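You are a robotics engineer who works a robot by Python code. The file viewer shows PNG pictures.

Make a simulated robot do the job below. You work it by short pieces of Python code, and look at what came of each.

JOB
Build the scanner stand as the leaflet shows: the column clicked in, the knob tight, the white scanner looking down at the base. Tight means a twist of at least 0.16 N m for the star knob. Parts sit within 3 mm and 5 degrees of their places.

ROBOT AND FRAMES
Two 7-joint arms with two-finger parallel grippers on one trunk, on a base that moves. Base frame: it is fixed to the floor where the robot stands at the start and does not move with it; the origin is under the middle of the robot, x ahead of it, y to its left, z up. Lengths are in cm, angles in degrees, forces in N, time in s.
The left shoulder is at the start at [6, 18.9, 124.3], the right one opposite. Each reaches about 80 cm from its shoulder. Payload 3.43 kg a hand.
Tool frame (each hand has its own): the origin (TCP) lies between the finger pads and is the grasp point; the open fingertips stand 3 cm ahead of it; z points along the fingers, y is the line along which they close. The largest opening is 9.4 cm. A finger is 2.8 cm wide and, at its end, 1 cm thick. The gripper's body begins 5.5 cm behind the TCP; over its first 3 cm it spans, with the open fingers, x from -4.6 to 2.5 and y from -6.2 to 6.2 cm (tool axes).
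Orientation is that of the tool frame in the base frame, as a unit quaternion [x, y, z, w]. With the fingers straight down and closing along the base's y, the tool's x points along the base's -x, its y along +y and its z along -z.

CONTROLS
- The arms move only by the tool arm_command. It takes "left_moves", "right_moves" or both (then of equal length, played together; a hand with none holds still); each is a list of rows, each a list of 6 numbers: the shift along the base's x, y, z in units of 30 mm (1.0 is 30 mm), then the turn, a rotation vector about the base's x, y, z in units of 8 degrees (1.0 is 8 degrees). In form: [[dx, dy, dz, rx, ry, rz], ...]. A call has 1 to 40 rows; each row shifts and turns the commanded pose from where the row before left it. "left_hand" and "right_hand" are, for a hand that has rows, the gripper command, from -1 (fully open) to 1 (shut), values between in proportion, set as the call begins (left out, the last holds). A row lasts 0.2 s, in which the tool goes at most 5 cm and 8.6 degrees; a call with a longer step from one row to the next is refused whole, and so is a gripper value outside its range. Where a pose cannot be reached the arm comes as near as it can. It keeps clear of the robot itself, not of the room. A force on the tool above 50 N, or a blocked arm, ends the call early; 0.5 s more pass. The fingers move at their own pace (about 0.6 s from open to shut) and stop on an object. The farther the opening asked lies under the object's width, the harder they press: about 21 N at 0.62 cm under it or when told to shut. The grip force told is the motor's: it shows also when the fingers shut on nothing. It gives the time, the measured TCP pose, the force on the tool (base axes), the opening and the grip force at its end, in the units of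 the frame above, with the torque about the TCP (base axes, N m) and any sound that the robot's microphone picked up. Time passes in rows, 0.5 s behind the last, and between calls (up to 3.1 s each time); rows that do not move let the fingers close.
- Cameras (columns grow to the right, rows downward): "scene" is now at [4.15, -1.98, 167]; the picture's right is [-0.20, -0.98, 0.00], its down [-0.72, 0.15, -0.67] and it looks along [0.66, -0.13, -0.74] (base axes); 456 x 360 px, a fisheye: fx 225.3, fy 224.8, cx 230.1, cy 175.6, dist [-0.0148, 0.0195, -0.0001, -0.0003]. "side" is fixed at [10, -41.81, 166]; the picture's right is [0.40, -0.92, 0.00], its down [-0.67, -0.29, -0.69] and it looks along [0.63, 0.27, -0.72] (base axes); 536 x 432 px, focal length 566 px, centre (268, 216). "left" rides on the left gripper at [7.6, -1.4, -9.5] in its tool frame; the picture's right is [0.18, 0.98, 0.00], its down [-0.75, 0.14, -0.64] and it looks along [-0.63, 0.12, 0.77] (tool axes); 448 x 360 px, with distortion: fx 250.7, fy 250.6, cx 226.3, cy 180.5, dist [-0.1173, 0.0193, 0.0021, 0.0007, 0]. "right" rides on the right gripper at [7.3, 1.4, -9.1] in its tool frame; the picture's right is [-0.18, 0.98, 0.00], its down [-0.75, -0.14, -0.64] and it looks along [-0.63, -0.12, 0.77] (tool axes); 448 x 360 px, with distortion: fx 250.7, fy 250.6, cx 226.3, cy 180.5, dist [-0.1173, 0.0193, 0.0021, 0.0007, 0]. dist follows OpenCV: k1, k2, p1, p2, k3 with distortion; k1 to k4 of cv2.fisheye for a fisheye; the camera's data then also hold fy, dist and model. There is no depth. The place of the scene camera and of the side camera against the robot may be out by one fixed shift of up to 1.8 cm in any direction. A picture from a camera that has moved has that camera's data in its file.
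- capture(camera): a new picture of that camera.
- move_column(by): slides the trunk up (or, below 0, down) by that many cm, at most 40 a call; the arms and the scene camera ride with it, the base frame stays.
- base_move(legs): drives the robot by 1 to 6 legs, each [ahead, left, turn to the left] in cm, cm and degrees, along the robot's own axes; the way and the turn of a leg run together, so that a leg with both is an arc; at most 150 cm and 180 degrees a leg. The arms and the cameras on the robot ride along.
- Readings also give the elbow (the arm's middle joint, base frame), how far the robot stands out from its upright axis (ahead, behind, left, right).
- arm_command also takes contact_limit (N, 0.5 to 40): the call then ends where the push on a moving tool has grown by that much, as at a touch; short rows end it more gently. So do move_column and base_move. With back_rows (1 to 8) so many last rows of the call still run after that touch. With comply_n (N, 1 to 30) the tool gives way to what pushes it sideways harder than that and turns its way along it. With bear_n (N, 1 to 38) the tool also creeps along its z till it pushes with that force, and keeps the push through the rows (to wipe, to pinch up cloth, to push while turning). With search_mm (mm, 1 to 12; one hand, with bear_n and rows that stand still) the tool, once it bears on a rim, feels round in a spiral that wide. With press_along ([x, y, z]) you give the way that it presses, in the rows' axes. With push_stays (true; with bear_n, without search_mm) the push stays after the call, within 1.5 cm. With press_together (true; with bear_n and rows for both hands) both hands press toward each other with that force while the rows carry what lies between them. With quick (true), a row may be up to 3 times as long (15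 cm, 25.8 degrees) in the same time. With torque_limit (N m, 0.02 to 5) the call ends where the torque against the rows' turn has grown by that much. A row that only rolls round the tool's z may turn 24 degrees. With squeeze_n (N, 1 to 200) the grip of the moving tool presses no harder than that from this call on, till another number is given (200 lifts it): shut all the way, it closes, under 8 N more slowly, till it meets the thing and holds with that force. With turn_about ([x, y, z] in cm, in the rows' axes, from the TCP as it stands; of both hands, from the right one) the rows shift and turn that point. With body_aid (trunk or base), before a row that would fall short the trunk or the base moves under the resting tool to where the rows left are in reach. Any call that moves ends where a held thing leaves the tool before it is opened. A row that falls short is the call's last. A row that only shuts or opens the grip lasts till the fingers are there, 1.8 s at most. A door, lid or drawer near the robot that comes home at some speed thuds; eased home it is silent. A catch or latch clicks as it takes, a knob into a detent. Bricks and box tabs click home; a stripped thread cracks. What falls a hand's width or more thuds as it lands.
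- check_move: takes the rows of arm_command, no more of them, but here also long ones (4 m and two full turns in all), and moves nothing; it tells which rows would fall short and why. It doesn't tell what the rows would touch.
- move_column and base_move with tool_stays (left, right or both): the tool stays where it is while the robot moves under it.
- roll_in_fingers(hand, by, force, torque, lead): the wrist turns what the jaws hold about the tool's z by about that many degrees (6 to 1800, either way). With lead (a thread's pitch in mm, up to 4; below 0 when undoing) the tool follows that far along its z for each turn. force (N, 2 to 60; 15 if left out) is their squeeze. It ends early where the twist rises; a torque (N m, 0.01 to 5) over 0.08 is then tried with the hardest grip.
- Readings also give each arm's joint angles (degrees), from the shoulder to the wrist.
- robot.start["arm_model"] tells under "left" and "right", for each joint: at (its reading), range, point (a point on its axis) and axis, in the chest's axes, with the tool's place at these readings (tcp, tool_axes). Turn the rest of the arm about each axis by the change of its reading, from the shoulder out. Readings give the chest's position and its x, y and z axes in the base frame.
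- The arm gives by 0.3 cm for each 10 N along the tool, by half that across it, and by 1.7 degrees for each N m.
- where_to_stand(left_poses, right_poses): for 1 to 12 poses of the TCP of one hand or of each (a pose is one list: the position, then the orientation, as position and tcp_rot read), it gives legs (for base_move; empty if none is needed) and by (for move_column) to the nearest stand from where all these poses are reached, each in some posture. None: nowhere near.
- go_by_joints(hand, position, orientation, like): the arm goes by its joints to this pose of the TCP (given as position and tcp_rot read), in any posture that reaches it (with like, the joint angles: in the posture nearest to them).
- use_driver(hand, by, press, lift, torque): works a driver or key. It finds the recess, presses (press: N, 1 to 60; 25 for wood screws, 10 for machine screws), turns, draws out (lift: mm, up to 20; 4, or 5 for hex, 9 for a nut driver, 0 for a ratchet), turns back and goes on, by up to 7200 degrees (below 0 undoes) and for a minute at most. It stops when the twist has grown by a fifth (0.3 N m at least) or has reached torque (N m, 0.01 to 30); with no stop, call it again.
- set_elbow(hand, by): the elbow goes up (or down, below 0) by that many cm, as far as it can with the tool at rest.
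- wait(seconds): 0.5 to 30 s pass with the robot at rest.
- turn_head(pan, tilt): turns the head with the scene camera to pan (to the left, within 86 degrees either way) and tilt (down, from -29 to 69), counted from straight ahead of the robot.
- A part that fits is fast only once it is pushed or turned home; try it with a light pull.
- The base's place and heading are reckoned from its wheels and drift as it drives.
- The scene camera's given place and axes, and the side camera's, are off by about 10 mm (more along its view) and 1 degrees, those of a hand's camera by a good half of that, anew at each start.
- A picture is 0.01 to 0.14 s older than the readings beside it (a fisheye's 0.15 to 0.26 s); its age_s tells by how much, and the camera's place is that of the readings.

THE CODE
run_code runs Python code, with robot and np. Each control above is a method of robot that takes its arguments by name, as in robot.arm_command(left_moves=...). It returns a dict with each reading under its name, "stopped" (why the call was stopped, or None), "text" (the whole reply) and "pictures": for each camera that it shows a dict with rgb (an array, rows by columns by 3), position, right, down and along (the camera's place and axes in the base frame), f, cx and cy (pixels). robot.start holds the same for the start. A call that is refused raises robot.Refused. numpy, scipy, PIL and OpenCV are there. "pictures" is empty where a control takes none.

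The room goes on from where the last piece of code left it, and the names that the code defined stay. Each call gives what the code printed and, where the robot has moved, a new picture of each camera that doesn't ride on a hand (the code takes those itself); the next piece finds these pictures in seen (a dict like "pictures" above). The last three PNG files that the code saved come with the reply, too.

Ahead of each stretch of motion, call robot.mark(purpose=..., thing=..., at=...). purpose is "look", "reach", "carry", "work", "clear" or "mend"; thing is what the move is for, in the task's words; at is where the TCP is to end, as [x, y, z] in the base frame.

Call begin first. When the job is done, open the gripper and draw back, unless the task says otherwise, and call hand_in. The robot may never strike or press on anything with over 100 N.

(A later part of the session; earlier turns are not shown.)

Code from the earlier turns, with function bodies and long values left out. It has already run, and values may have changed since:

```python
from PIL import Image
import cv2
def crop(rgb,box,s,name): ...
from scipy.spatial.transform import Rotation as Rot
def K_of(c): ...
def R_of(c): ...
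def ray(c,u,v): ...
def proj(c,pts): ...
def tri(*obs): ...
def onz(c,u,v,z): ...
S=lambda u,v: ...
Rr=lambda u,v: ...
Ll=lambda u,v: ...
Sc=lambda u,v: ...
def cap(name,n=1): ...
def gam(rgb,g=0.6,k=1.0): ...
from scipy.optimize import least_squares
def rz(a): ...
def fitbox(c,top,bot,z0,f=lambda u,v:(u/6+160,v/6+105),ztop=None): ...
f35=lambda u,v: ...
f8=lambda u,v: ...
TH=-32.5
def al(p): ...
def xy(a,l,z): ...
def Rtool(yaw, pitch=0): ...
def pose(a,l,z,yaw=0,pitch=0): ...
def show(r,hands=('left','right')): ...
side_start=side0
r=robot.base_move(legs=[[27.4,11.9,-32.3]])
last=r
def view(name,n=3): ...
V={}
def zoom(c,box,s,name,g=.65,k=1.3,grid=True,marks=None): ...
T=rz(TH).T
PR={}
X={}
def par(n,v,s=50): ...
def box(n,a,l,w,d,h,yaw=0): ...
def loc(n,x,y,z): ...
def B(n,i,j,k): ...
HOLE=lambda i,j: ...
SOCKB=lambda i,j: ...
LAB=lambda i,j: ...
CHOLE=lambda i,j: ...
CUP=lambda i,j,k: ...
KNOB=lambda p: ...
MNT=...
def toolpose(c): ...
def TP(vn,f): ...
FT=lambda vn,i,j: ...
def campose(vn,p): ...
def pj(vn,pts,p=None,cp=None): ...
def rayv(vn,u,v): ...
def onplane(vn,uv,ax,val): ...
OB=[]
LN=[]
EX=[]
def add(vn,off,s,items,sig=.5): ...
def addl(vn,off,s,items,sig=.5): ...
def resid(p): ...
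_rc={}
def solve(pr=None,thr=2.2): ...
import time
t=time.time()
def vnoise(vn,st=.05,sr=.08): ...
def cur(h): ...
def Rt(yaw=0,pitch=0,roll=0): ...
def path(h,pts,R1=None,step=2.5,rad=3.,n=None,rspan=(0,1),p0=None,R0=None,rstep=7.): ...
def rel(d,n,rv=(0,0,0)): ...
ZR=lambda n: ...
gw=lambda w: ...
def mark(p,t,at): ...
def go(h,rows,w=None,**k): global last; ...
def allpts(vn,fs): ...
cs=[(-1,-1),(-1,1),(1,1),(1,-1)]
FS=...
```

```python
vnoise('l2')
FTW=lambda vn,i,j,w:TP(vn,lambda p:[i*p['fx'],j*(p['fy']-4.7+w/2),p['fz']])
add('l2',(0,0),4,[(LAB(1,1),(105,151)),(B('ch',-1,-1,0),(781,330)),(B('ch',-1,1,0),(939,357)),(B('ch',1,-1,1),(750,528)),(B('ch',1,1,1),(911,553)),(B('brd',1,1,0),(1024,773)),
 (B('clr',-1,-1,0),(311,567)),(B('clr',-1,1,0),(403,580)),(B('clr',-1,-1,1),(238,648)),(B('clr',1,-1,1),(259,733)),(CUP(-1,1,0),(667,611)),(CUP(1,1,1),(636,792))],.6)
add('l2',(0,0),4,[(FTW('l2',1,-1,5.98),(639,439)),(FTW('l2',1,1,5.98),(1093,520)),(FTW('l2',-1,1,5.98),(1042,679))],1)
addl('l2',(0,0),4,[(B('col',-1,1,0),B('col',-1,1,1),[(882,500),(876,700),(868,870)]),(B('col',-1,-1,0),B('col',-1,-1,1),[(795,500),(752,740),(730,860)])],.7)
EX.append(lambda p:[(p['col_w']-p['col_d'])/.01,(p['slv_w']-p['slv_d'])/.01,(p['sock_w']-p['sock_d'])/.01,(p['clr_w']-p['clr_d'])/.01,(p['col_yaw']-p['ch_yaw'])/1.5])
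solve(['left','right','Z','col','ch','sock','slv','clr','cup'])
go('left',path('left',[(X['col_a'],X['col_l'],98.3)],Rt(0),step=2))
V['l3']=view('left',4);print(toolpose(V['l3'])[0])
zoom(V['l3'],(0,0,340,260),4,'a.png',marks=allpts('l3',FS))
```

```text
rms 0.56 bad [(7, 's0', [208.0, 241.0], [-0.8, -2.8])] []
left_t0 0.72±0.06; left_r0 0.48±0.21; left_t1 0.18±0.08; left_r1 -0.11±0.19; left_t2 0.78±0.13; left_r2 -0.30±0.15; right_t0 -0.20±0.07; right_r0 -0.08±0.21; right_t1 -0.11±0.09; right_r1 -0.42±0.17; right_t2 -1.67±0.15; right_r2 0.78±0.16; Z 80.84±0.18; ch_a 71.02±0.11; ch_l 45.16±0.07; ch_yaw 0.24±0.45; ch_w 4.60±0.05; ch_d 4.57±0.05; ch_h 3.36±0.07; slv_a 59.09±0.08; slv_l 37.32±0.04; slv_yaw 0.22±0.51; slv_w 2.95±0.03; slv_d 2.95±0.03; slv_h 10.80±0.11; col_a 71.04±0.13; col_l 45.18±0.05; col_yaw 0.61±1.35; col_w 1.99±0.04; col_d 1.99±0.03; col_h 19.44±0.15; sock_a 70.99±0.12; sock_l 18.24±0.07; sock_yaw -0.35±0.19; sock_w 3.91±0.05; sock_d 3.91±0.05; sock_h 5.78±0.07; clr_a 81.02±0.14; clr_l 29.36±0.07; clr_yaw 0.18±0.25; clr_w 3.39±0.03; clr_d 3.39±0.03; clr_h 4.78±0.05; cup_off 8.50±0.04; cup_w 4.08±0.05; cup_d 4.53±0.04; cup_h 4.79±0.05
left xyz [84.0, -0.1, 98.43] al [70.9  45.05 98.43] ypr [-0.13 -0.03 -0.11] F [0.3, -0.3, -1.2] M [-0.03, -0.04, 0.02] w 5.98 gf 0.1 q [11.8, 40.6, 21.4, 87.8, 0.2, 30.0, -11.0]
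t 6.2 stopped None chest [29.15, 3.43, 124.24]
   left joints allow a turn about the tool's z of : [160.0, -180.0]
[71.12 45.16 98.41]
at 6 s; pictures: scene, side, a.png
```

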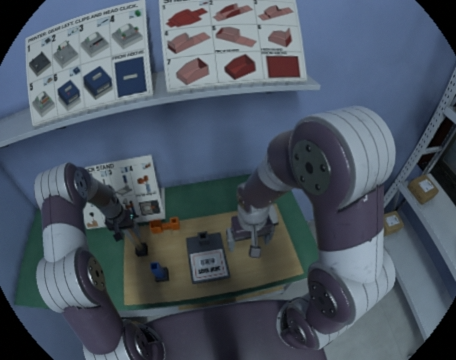

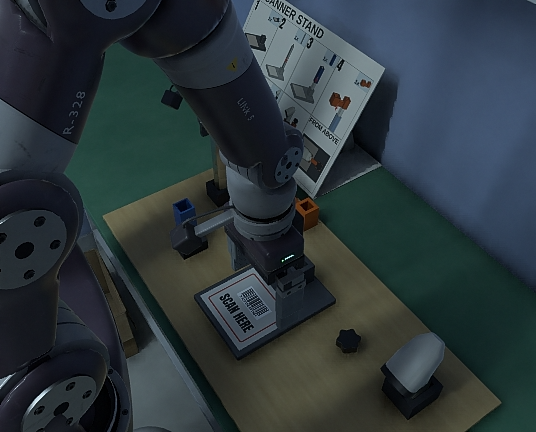

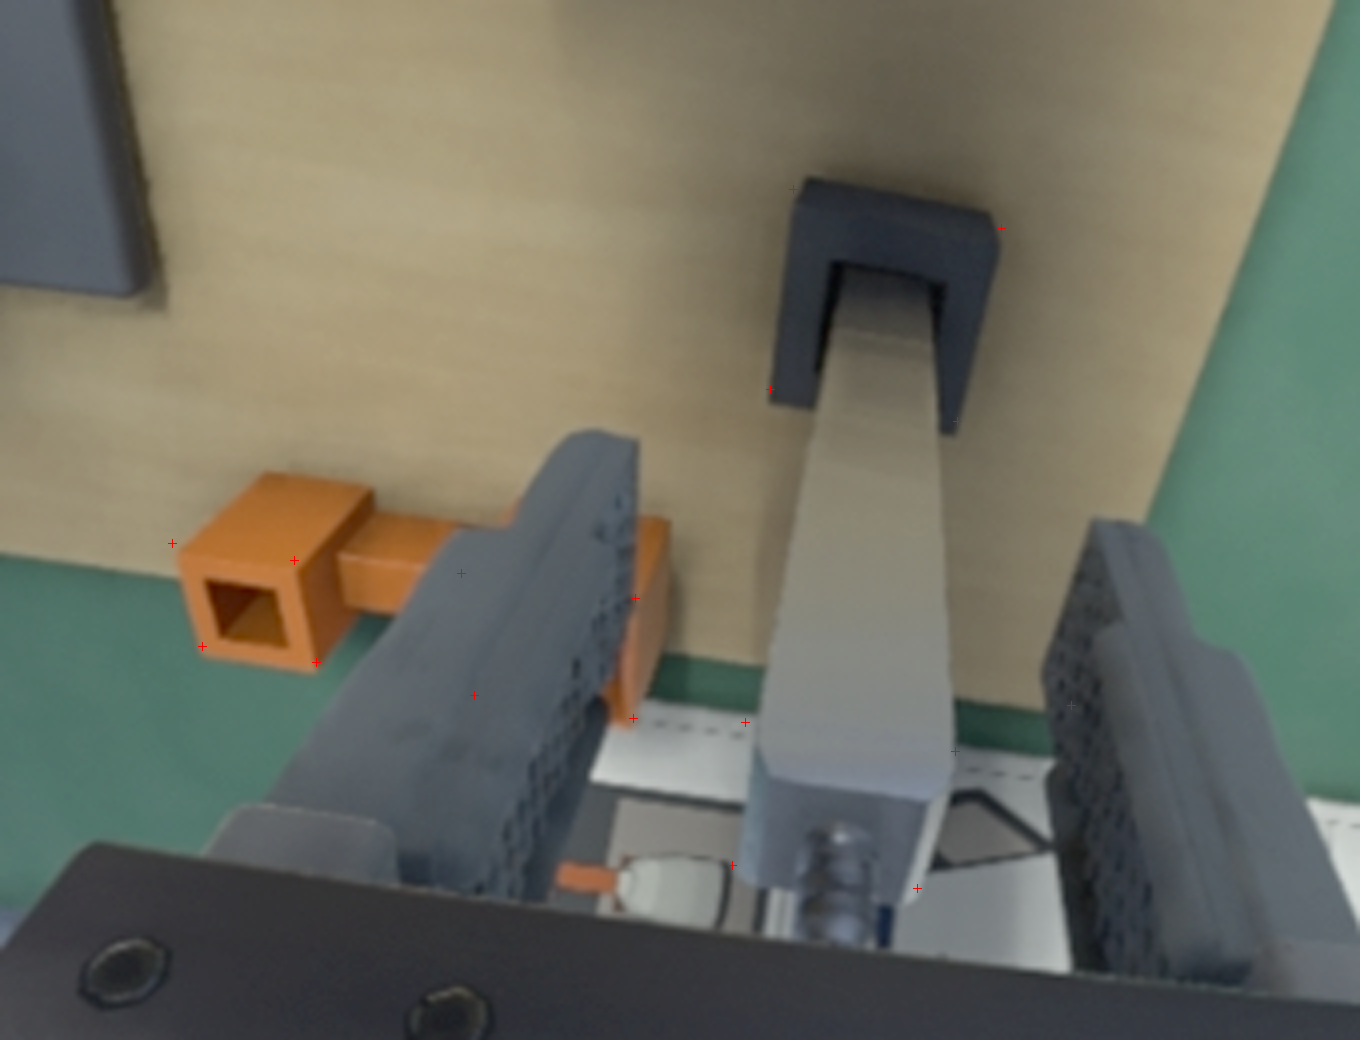

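```python
for vn in('l1','r1','l2'):
    for i in range(3): PR[f'{vn}_t{i}']=(0,.09);PR[f'{vn}_r{i}']=(0,.1)
vnoise('l3',.09,.1)
add('l3',(0,0),4,[(B('ch',-1,-1,0),(807,176)),(B('ch',-1,1,0),(990,211)),(B('ch',1,-1,1),(769,402)),(B('ch',1,1,1),(956,435)),
 (B('clr',-1,-1,0),(265,472)),(B('clr',-1,1,0),(372,486)),(B('clr',-1,-1,1),(177,553)),(B('clr',1,-1,1),(202,656)),(B('clr',1,1,1),(315,672)),(CUP(-1,1,0),(670,519)),(CUP(1,1,1),(632,727)),
 (CHOLE(-1,-1),(204,578)),(CHOLE(-1,1),(276,588)),(CHOLE(1,1),(289,649)),(CHOLE(1,-1),(219,639))],.6)
go('left',ZR(1),w=0)
V['l4']=view('left',3);print(toolpose(V['l4'])[0])
if 1.5<last['left_grip_width']<2.3:
    p0=(cur('left')[0]+toolpose(V['l4'])[0]+np.array([70.9,45.05,98.43]))/3;print(p0)
    mark('carry','column',(X['sock_a'],X['sock_l'],105.6))
    go('left',path('left',[p0+[0,0,7.8],(p0[0]+X['sock_a']-X['col_a'],X['sock_l'],105.6)],p0=p0,rad=3.5,step=3))
    V['l5']=view('left',4);print(toolpose(V['l5'])[0])
    zoom(V['l5'],(60,0,400,260),4,'b.png',marks=allpts('l5',FS))
zoom(V['l4'],(0,0,340,260),4,'a.png',marks=allpts('l4',FS))
```

```text
left xyz [84.05, -0.05, 98.43] al [70.91 45.12 98.43] ypr [-0.13 -0.03 -0.11] F [0.9, 1.1, 0.6] M [0.08, -0.11, -0.01] w 2.37 gf 20.9 q [11.9, 40.7, 21.3, 87.7, 0.3, 30.2, -11.2]
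t 6.7 stopped None chest [29.17, 3.43, 124.24]
   left_mean force : [-0.13, -0.05, 0.1]
   right_mean force : [-0.2, -0.04, -0.25]
   left joints allow a turn about the tool's z of : [160.0, -180.0]
[70.91 45.21 98.37]
at 7 s; pictures: scene, side, a.png
```

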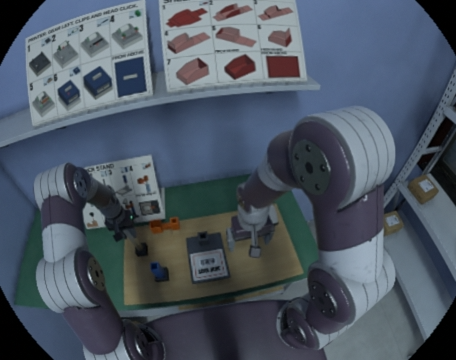

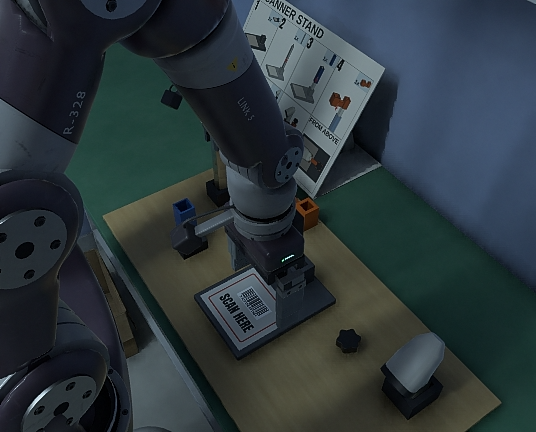

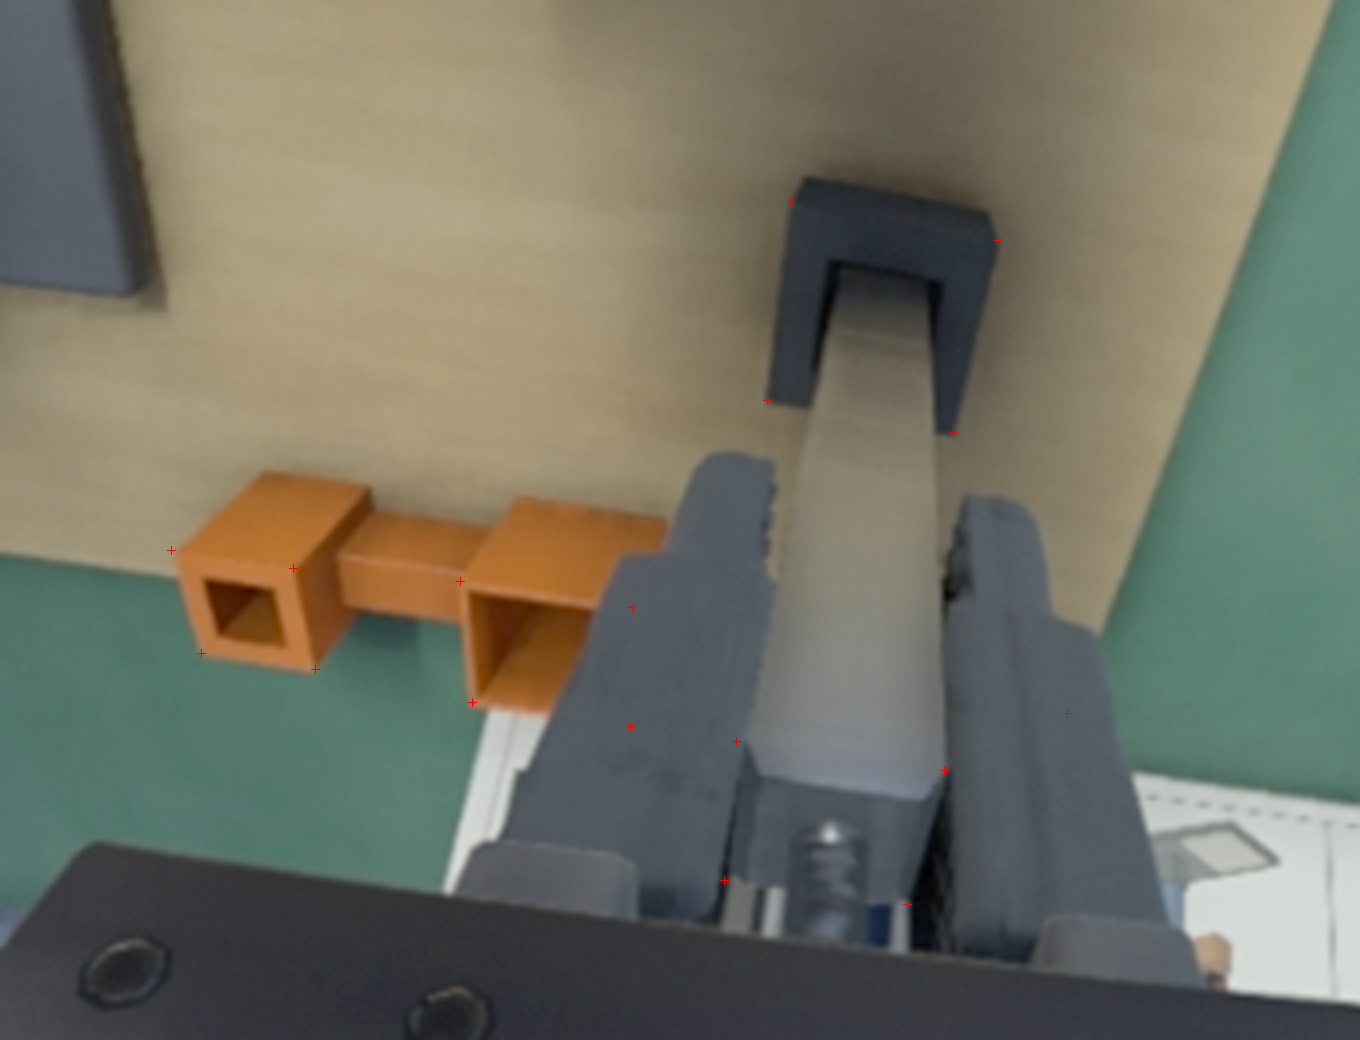

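```python
p0=np.array([70.92,45.14,98.41])
mark('carry','column',(X['sock_a'],X['sock_l'],105.6))
go('left',path('left',[p0+[0,0,7.8],(p0[0]+X['sock_a']-X['col_a'],X['sock_l'],105.6)],p0=p0,rad=3.5,step=3))
V['l5']=view('left',4);print(toolpose(V['l5'])[0])
zoom(V['l5'],(60,0,400,260),4,'b.png',marks=allpts('l5',FS))
V['r2']=view('right',4)
zoom(V['r2'],(220,40,448,250),5,'c.png')
zoom(V['l5'],(170,20,280,130),10,'a.png')
```

```text
left xyz [69.78, -22.62, 105.77] al [ 71.01  18.42 105.77] ypr [-0.13 -0.44  0.13] F [-0.2, 0.3, -1.8] M [0.0, 0.01, 0.0] w 2.37 gf 21.1 q [-23.2, 37.7, 16.0, 82.6, -0.4, 43.3, 24.4]
t 10.4 stopped None chest [29.12, 3.09, 124.28]
   left joints allow a turn about the tool's z of : [190.0, -140.0]
[ 70.97  18.23 105.59]
at 10 s; pictures: scene, side, b.png, c.png, a.png
```

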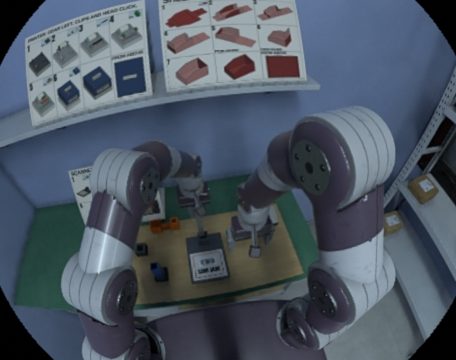

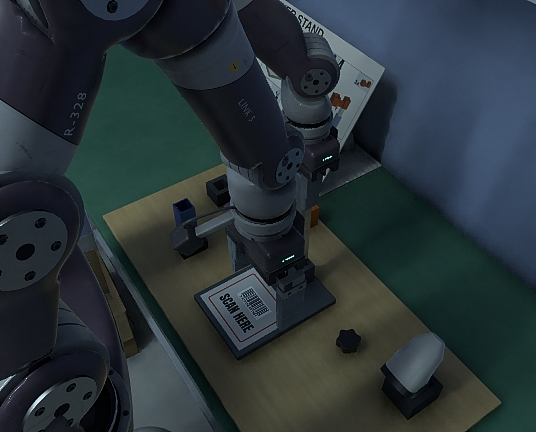

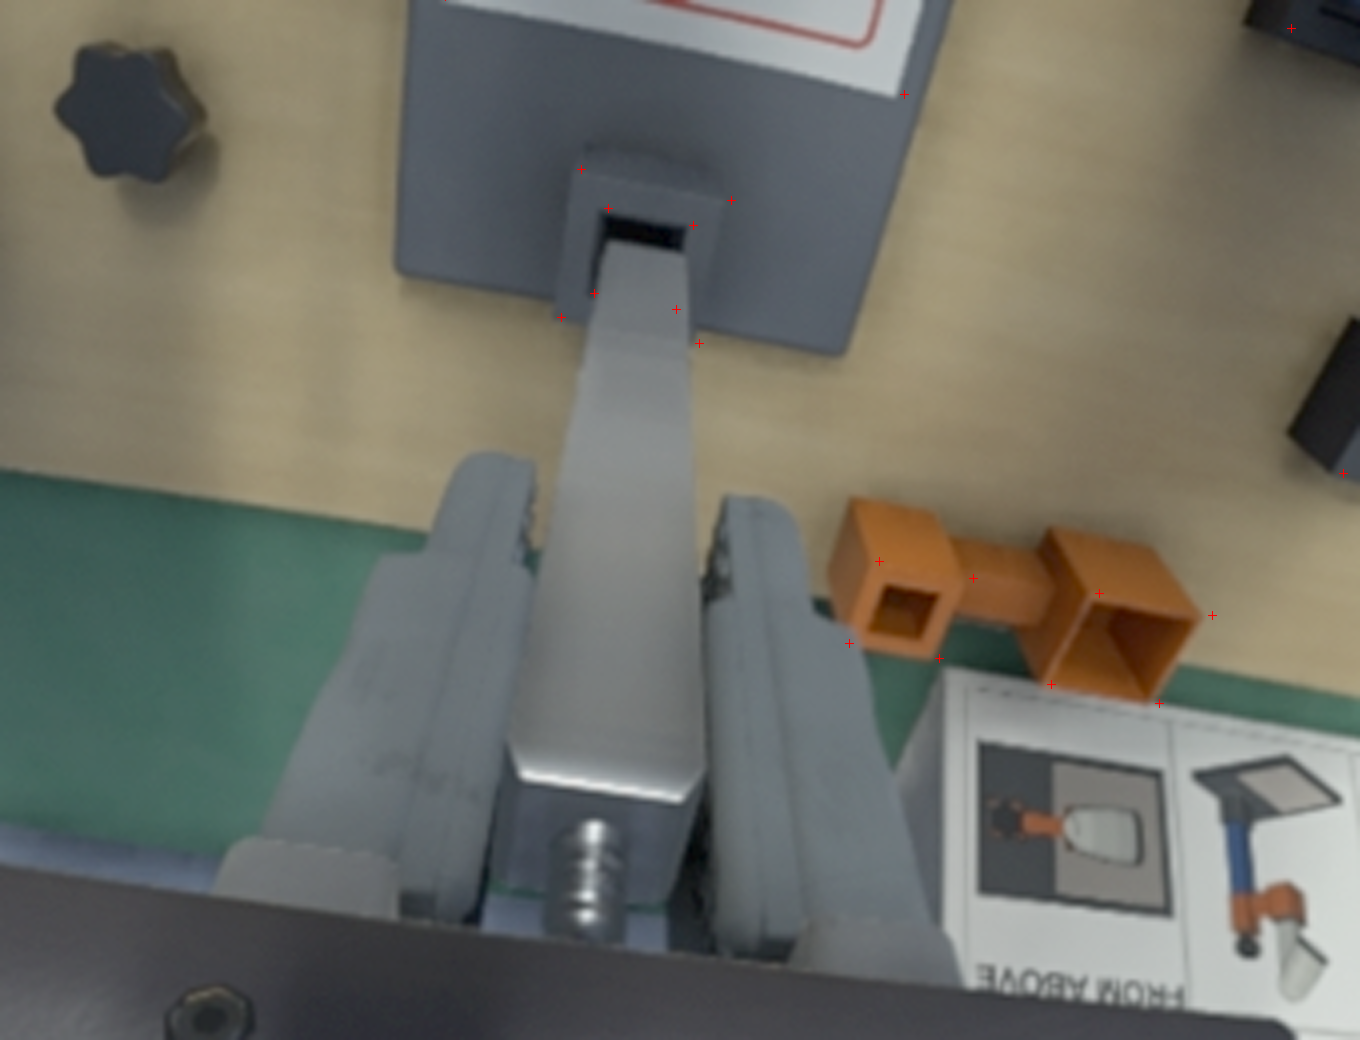

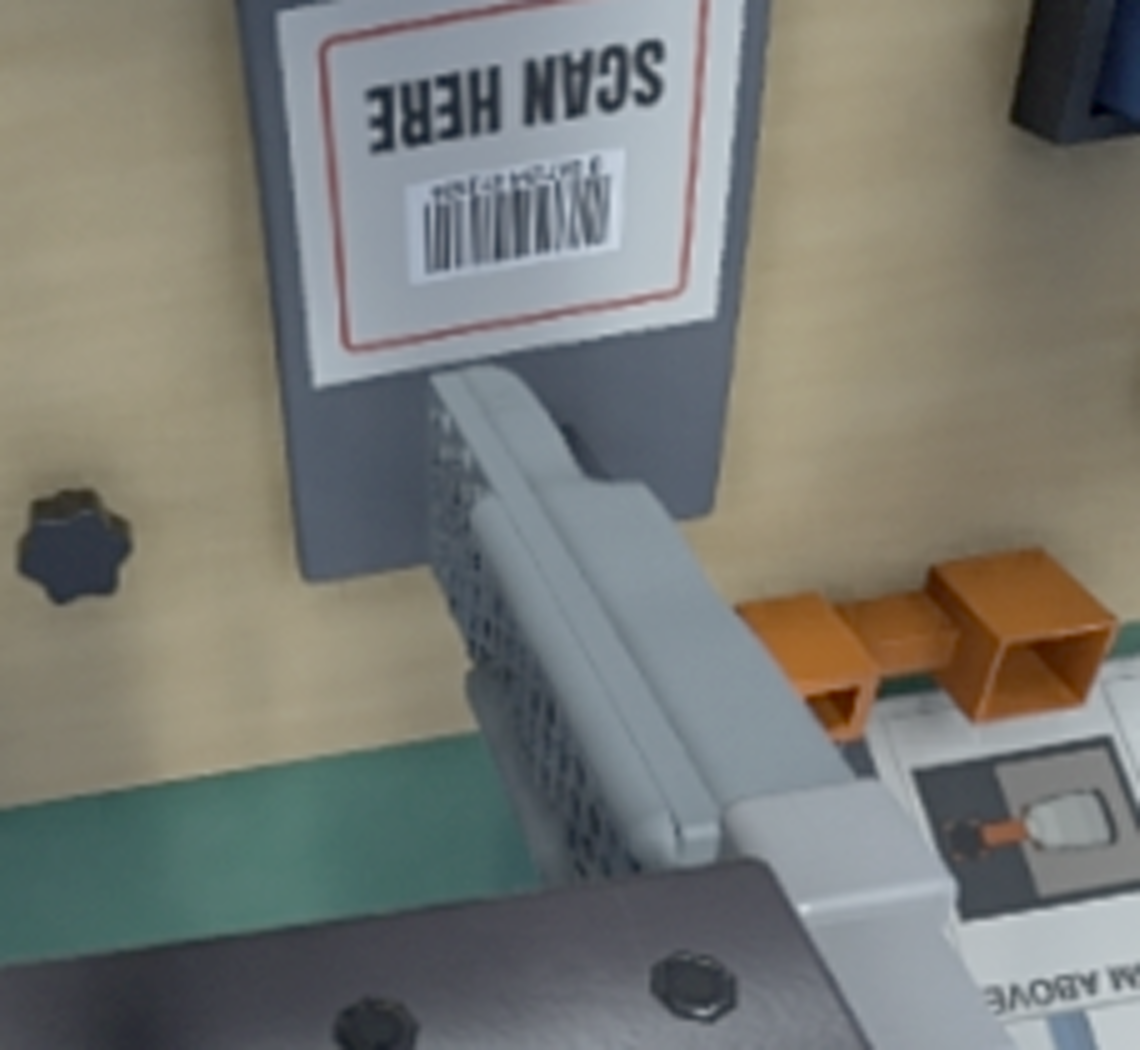

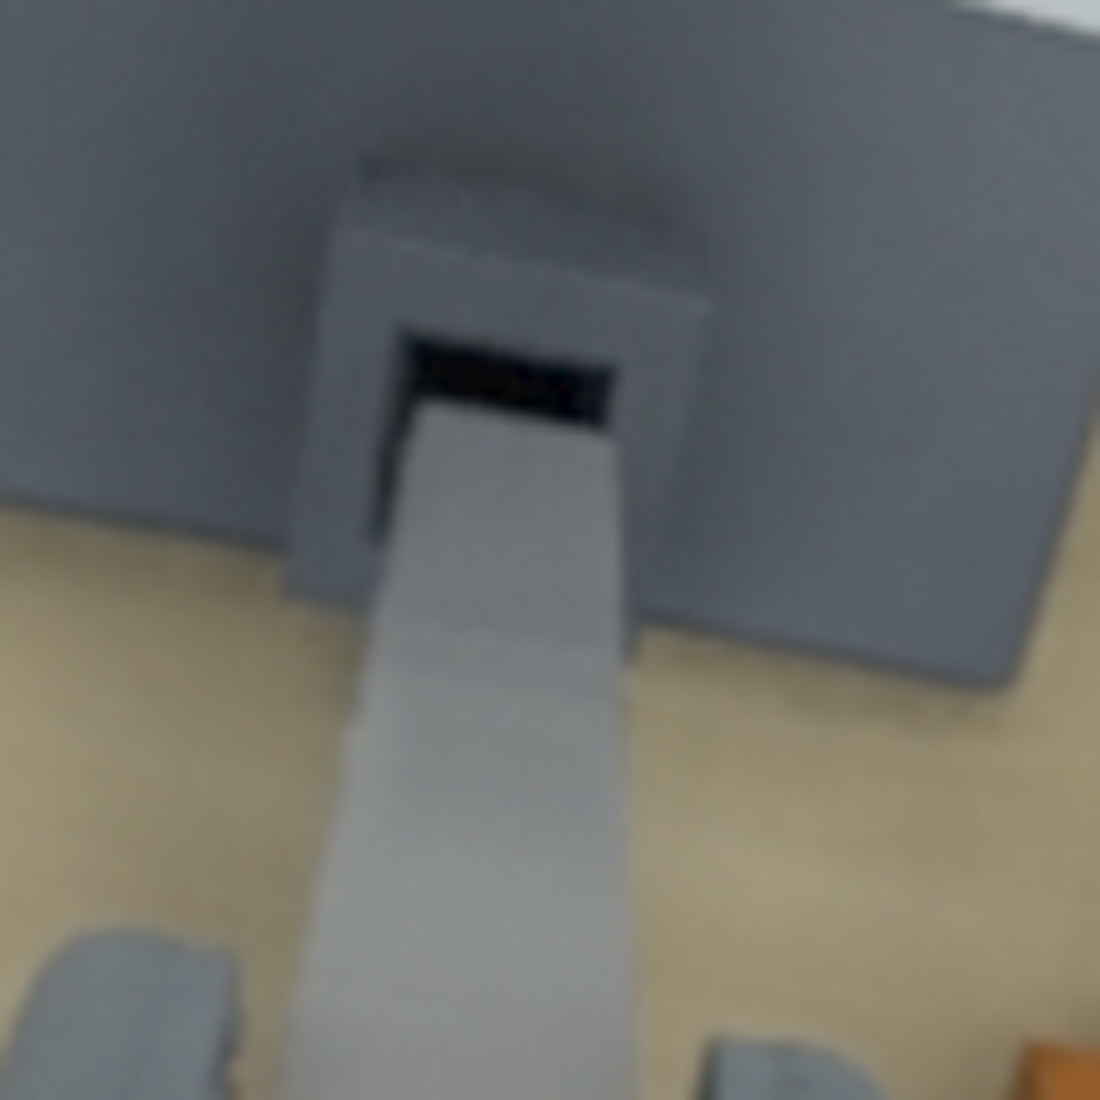

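```python
vnoise('l5',.12,.15)
add('l5',(170,20),10,[(HOLE(-1,-1),(398,327)),(HOLE(-1,1),(620,367)),(HOLE(1,-1),(364,545)),(B('sock',1,-1,1),(281,599)),(B('sock',1,1,1),(634,662)),(B('sock',-1,1,1),(713,298)),(B('sock',-1,-1,1),(335,228))],.5)
add('l5',(60,0),4,[(LAB(1,1),(896,97)),(KNOB,(122,115)),(B('clr',-1,-1,0),(851,497)),(B('clr',-1,1,0),(934,512)),(B('clr',1,1,1),(933,660)),(CUP(-1,-1,0),(1052,526)),(CUP(-1,1,0),(1150,546)),(CUP(-1,1,1),(1203,615)),(CUP(-1,-1,1),(1089,597)),(CUP(1,1,1),(1151,704)),(CUP(1,-1,1),(1042,686)),
(CHOLE(-1,-1),(884,583)),(CHOLE(-1,1),(939,593)),(CHOLE(1,1),(920,641)),(CHOLE(1,-1),(866,632)),(B('ch',1,-1,0),(1288,433)),(B('sh',1,-1,0),(1243,21))],.6)
solve(['left','right','Z','col','ch','sock','slv','clr','cup','l5','hole','knob'])
for z in(88.0,88.3):
    a=onplane('l5',(170+41.7,20+40.2),2,z);b=onplane('l5',(170+61.3,20+43.5),2,z);print(a,b,(a+b)/2+[np.linalg.norm(a-b)/2,0,0],np.linalg.norm(a-b))
z=105.65+1.9
a=onplane('l5',(60+510/4,745/4),2,z-.2);b=onplane('l5',(60+704/4,772/4),2,z-.2);print(a,b,np.linalg.norm(a-b))
```

```text
rms 0.56 bad [(7, 's0', [208.0, 241.0], [-1.0, -2.7])] []
left_t0 0.71±0.06; left_r0 0.43±0.18; left_t1 0.11±0.08; left_r1 0.01±0.16; left_t2 0.75±0.14; left_r2 -0.31±0.14; right_t0 -0.18±0.10; right_r0 -0.14±0.20; right_t1 -0.13±0.11; right_r1 -0.49±0.17; right_t2 -1.67±0.16; right_r2 0.76±0.16; Z 80.71±0.17; ch_a 71.12±0.10; ch_l 45.21±0.06; ch_yaw 0.22±0.36; ch_w 4.62±0.04; ch_d 4.59±0.04; ch_h 3.37±0.07; slv_a 59.12±0.08; slv_l 37.32±0.04; slv_yaw 0.25±0.51; slv_w 2.95±0.03; slv_d 2.95±0.03; slv_h 10.89±0.10; col_a 71.08±0.13; col_l 45.20±0.05; col_yaw 0.71±1.34; col_w 1.99±0.03; col_d 1.99±0.03; col_h 19.55±0.14; sock_a 71.07±0.11; sock_l 18.22±0.06; sock_yaw -0.33±0.18; sock_w 3.95±0.03; sock_d 3.95±0.03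; sock_h 5.84±0.07; hole 2.30±0.03; clr_a 81.14±0.13; clr_l 29.36±0.07; clr_yaw 0.15±0.22; clr_w 3.39±0.03; clr_d 3.38±0.03; clr_h 4.83±0.04; cup_off 8.52±0.03; cup_w 4.09±0.04; cup_d 4.53±0.04; cup_h 4.83±0.04; knob_a 70.12±0.15; knob_l 2.97±0.10; knob_h 2.55±0.13; l5_t0 0.01±0.09; l5_r0 -0.03±0.12; l5_t1 0.07±0.08; l5_r1 0.10±0.13; l5_t2 0.01±0.08; l5_r2 0.03±0.11
[70.31 17.39 88.  ] [70.26 19.39 88.  ] [71.29 18.39 88.  ] 2.004637638202189
[70.23 17.39 88.3 ] [70.19 19.37 88.3 ] [71.2  18.38 88.3 ] 1.9819896663583911
[ 70.21  17.4  107.35] [ 70.2   19.3  107.35] 1.8991145358747157
at 10 s; pictures: none, as the robot has not moved
```

```python
mark('carry','column',(70.85,18.15,100.1))
go('left',rel((-.17,-.16,-1),2)+rel((0,0,-3),6)+rel((0,0,-1.8),8),contact_limit=6)
print(last['text'])
V['l6']=view('left',4);print(toolpose(V['l6'])[0])
zoom(V['l6'],(60,0,400,260),4,'b.png',marks=allpts('l6',FS))
```

```text
left xyz [69.52, -22.69, 100.43] al [ 70.82  18.22 100.43] ypr [-0.13 -0.36 -0.01] F [-0.5, 0.6, -3.0] M [-0.01, 0.04, -0.01] w 2.37 gf 21.3 q [-23.4, 42.9, 18.6, 80.9, -0.3, 37.2, 24.6]
t 14.1 stopped stopped in row 16 (left hand): the force on the tool changed by as much as was asked; the commanded pose now lies on the row's line, as far along as the tool got chest [29.15, 3.09, 124.27]
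   left joints allow a turn about the tool's z of : [190.0, -140.0]
   heard : snap
   stopped in row 16 (left hand) : the force on the tool changed by as much as was asked; the commanded pose now lies on the row's line, as far along as the tool got
time_s: 14.1
left_position: [69.52, -22.69, 100.43]
left_tcp_rot: [0.281, 0.96, -0.001, 0.003]
left_ft_force: [-0.5, 0.6, -3.0]
left_moment: [-0.01, 0.04, -0.01]
left_grip_width: 2.37
left_gripper_force: 21.3
left_joint angles: [-23.4, 42.9, 18.6, 80.9, -0.3, 37.2, 24.6]
left_elbow: [58.73, -6.17, 140.52]
right_position: [49.13, -25.3, 109.15]
right_tcp_rot: [0.288, 0.958, 0.001, -0.001]
right_ft_force: [-0.1, -0.2, -0.4]
right_moment: [0.04, -0.02, 0.01]
right_grip_width: 9.4
right_gripper_force: 0.1
right_joint angles: [-13.1, 9.9, 15.3, 129.9, 0.0, 25.0, 13.1]
right_elbow: [35.23, -19.93, 152.89]
left joints allow a turn about the tool's z of: [190.0, -140.0]
trunk travel left (down, up): [-81.5, 17.5]
robot x, y, heading: [28.62, 3.67, -33.5]
stands out: [53.4, 26.3, 27.5, 26.8]
chest position: [29.15, 3.09, 124.27]
chest axes: [[0.8335, -0.5525, -0.0019], [0.5525, 0.8335, 0.0003], [0.0014, -0.0013, 1.0]]
head pan, tilt: [-11.4, 47.6]
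heard: snap
stopped in row 16 (left hand): the force on the tool changed by as much as was asked; the commanded pose now lies on the row's line, as far along as the tool got
[ 70.88  18.19 100.52]
at 14 s; pictures: scene, side, b.png
```

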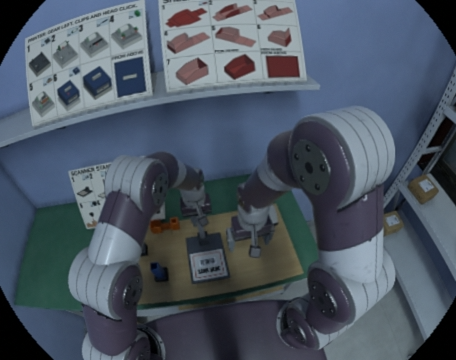

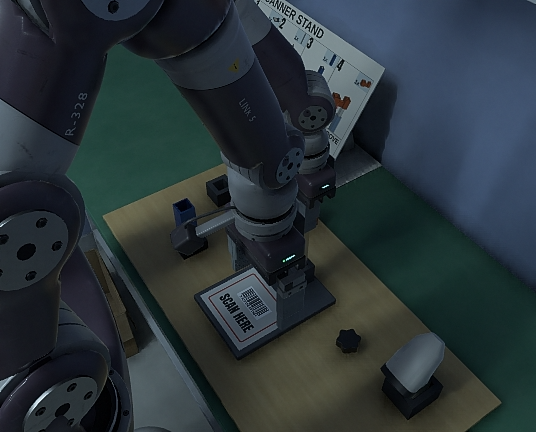

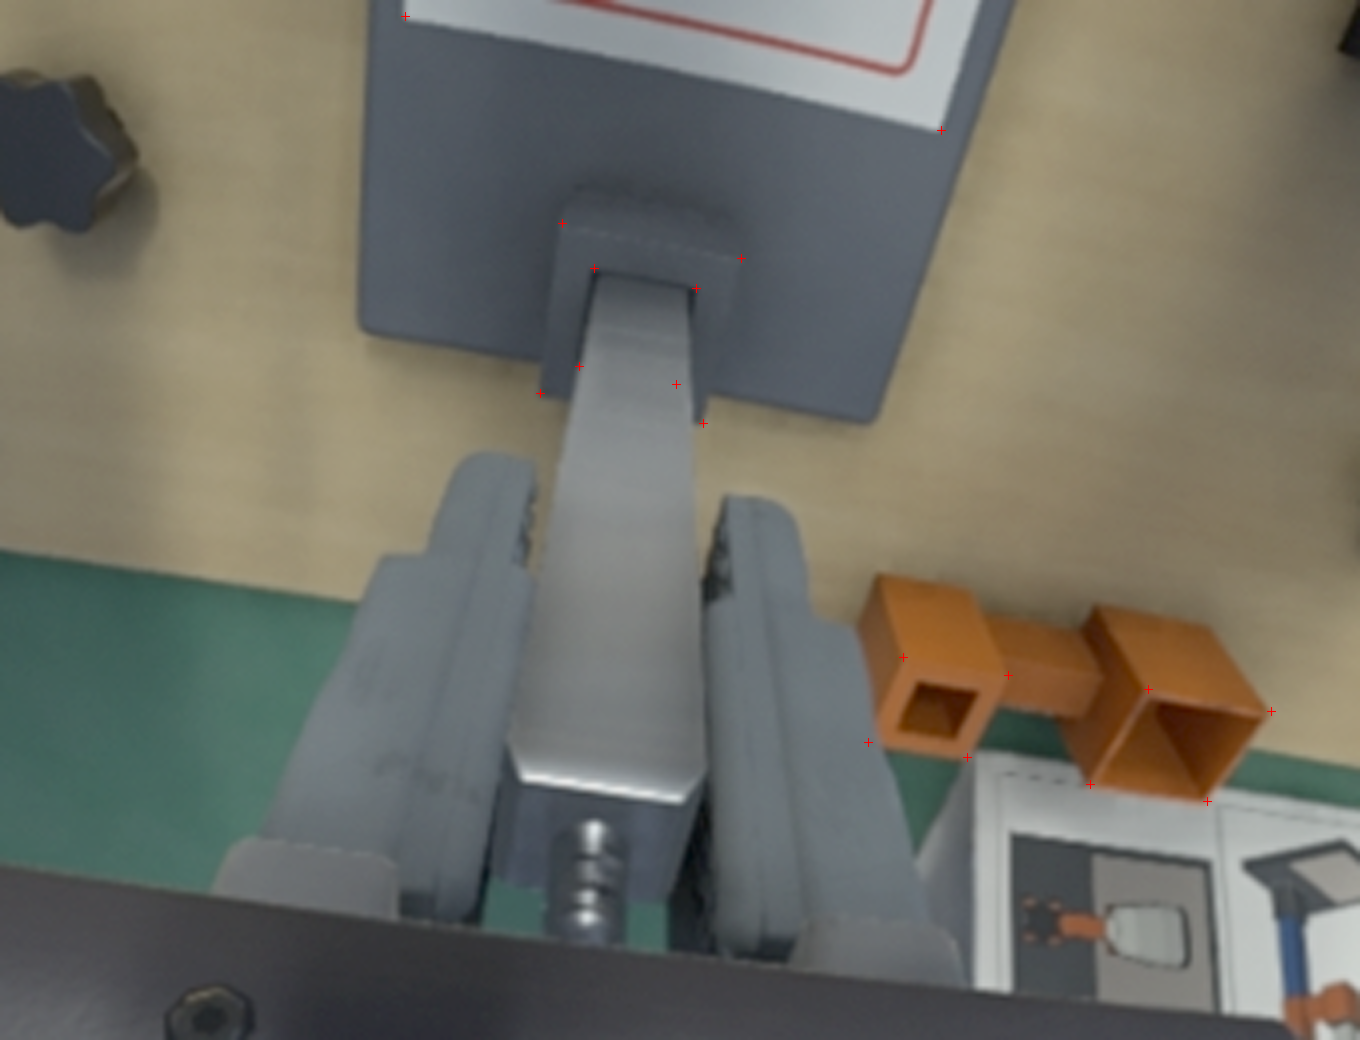

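```python
mark('work','column',(70.85,18.2,100.2))
go('left',rel((0,0,-.9),6)+ZR(2),contact_limit=15)
V['l7']=view('left',2);print(toolpose(V['l7'])[0])
zoom(V['l7'],(60,0,400,260),3,'a.png',marks=allpts('l7',FS))
```

```text
left xyz [69.52, -22.71, 100.42] al [ 70.83  18.2  100.42] ypr [-0.02 -0.61 -0.06] F [3.3, 2.8, 0.0] M [-0.09, -0.1, 0.03] w 2.37 gf 21.2 q [-23.6, 42.9, 18.7, 80.8, -0.5, 37.0, 25.0]
t 15.9 stopped stopped in row 6 (left hand): the force on the tool changed by as much as was asked; the commanded pose now lies on the row's line, as far along as the tool got chest [29.13, 3.34, 124.21]
   left joints allow a turn about the tool's z of : [190.0, -140.0]
   stopped in row 6 (left hand) : the force on the tool changed by as much as was asked; the commanded pose now lies on the row's line, as far along as the tool got
[ 70.89  18.14 100.37]
at 16 s; pictures: scene, side, a.png
```

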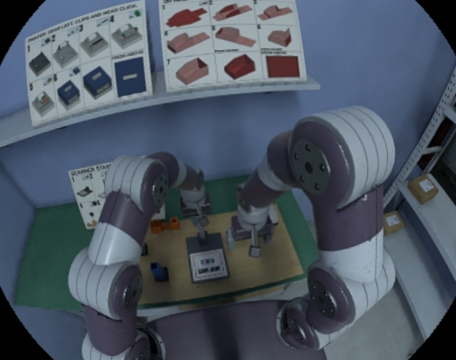

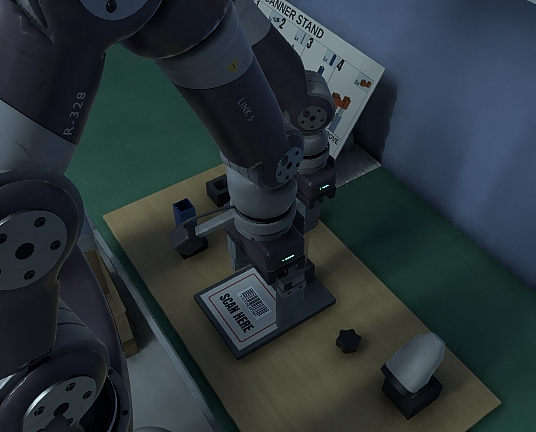

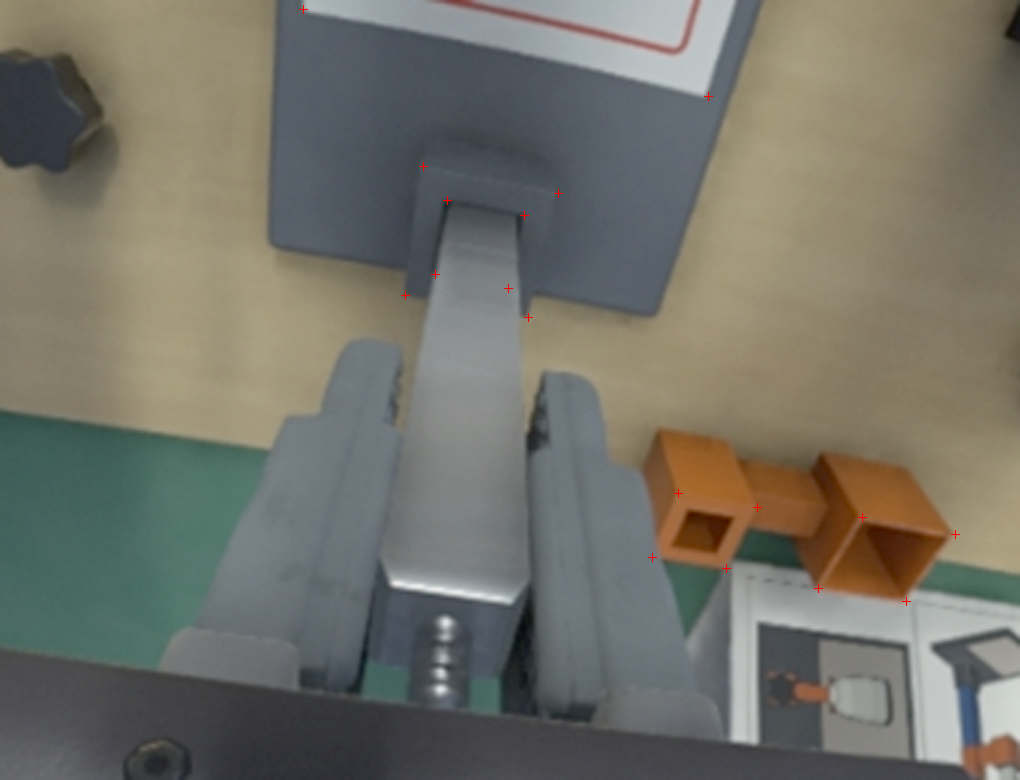

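```python
mark('work','column',(70.85,18.2,100.6))
go('left',rel((0,0,.24),3)+ZR(3),contact_limit=6)
V['l8']=view('left',2);print(toolpose(V['l8'])[0])
zoom(V['l8'],(60,0,400,260),3,'a.png',marks=allpts('l8',FS))
```

```text
left xyz [69.51, -22.69, 100.43] al [ 70.82  18.21 100.43] ypr [-0.02 -0.36 -0.01] F [0.6, 0.8, 0.2] M [0.01, 0.0, 0.04] w 2.37 gf 20.9 q [-23.4, 42.9, 18.7, 80.8, -0.3, 37.2, 24.7]
t 17.2 stopped stopped in row 4 (left hand): the force on the tool changed by as much as was asked; the commanded pose now lies on the row's line, as far along as the tool got chest [29.11, 3.14, 124.24]
   left joints allow a turn about the tool's z of : [190.0, -140.0]
   stopped in row 4 (left hand) : the force on the tool changed by as much as was asked; the commanded pose now lies on the row's line, as far along as the tool got
[ 70.85  18.26 100.47]
at 17 s; pictures: scene, side, a.png
```

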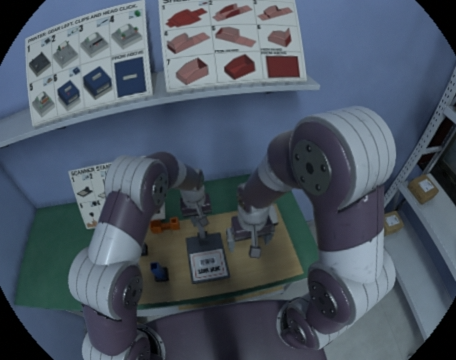

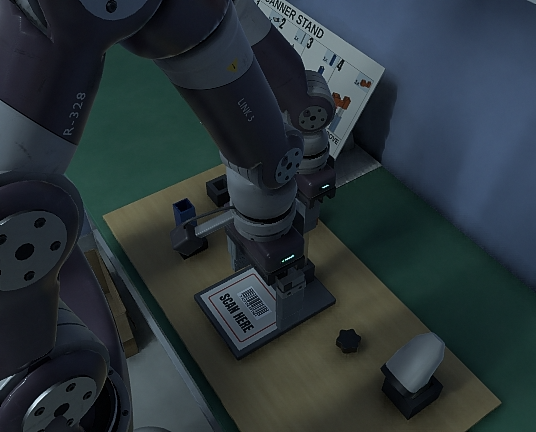

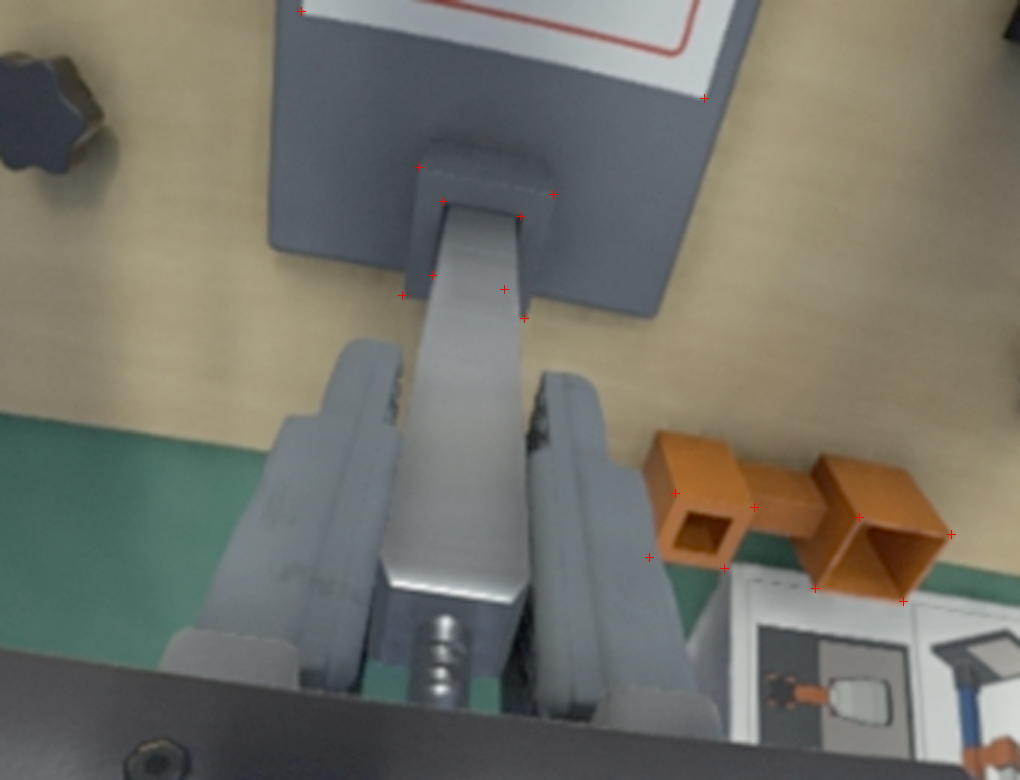

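```python
def intool(vn,uv,ax,val):
    o,d=rayv(vn,*uv);t,R=toolpose(V[vn]);t=t+np.array([X.get(f'{vn}_t{i}',0) for i in range(3)]);o=R.T@(o-t);d=R.T@d;return o+d*(val-o[ax])/d[ax]
print('pad tip',intool('l1',(680/6,50+480/6),1,-4.55),intool('l1',(170+695/5,815/5),1,4.55))
print('pad root',intool('l1',(335/6,50+930/6),1,-4.55),'plate root',intool('l1',(315/6,50+925/6),1,-4.7))
print('body edge',intool('l1',(200,233),2,-5.5))
# stud from start side view
for uv in((331,52),(333,98)):
    print(onplane('s0',(160+uv[0]/6,105+uv[1]/6),1,X['col_l']),onplane('s0',(160+uv[0]/6,105+uv[1]/6),0,X['col_a']))
# sleeve inner
for uv in((120,190),(262,215),(238,365),(103,338)): print(onplane('l1',(170+uv[0]/5,uv[1]/5),2,X['Z']+X['slv_h']))
zoom(V['l8'],(160,160,260,260),10,'a.png')
zoom(V['s0'],(200,105,230,135),25,'b.png')
```

```text
pad tip [ 1.31 -4.55  0.56] [1.13 4.55 0.74]
pad root [ 1.48 -4.55 -4.21] plate root [ 1.42 -4.7  -4.15]
body edge [ 2.77 -0.37 -5.5 ]
[ 71.13  45.2  102.04] [ 71.08  45.1  102.12]
[ 71.06  45.2  100.33] [ 71.08  45.24 100.29]
[57.95 36.17 91.6 ]
[57.96 38.41 91.6 ]
[60.36 38.4  91.6 ]
[60.28 36.13 91.6 ]
at 17 s; pictures: a.png, b.png
```

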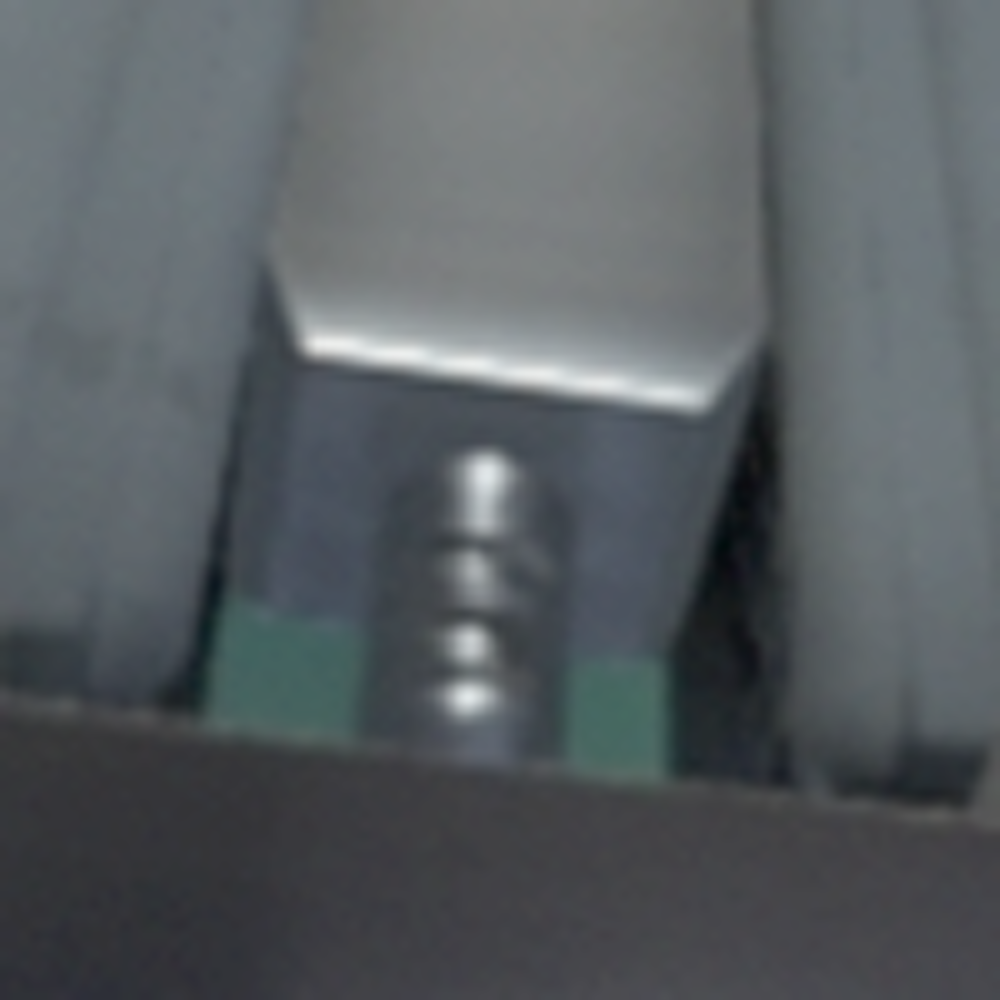

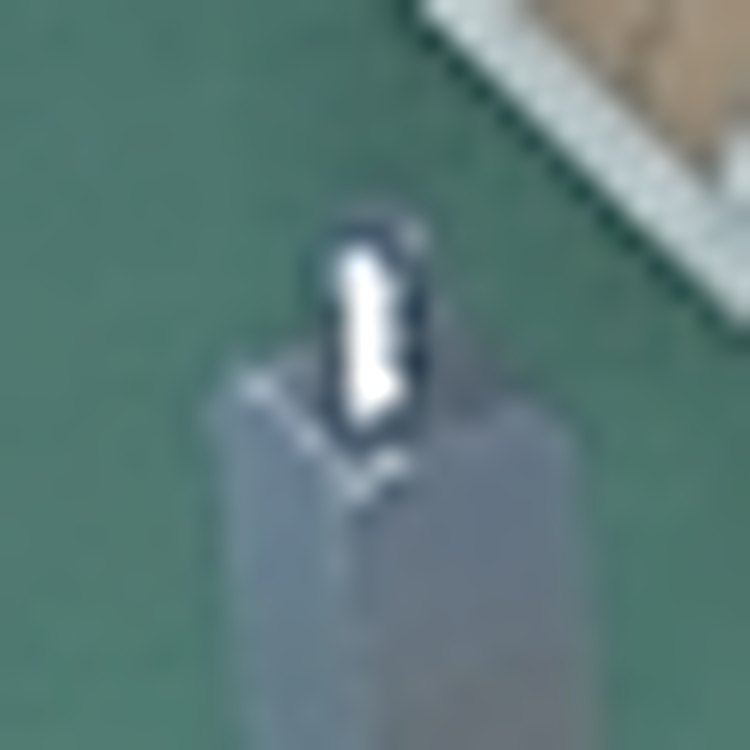

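```python
mark('clear','column',(66,18.2,100.4))
go('left',ZR(1),w=6)
mark('reach','blue sleeve',(X['slv_a'],X['slv_l'],93.0))
go('left',path('left',[(64.5,18.2,100.4),(X['slv_a'],X['slv_l'],99),(X['slv_a'],X['slv_l'],93.0)],Rt(0),rad=[3,3.5],step=3.2))
V['l9']=view('left',3);print(toolpose(V['l9'])[0])
zoom(V['l9'],(60,0,400,260),4,'a.png',marks=allpts('l9',FS))
```

```text
left xyz [69.52, -22.65, 100.41] al [ 70.8   18.25 100.41] ypr [-0.02 -0.36 -0.01] F [0.6, -0.7, -1.3] M [0.02, -0.03, -0.01] w 5.97 gf 0.1 q [-23.5, 42.8, 18.7, 80.9, -0.3, 37.2, 24.7]
t 17.8 stopped None chest [29.07, 3.13, 124.23]
   left_mean force : [0.23, 0.22, -0.18]
   right_mean force : [-0.2, -0.09, 0.11]
   left joints allow a turn about the tool's z of : [190.0, -140.0]
left xyz [69.88, -0.08, 93.15] al [58.98 37.48 93.15] ypr [-0.02 -0.36 -0.01] F [0.7, -0.9, -0.1] M [-0.03, -0.03, 0.01] w 5.97 gf 0.2 q [1.3, 30.6, 38.4, 106.4, -0.2, 4.2, -0.1]
t 20.8 stopped None chest [29.08, 3.42, 124.26]
   left joints allow a turn about the tool's z of : [330.0, -330.0]
[59.04 37.44 93.02]
at 21 s; pictures: scene, side, a.png
```

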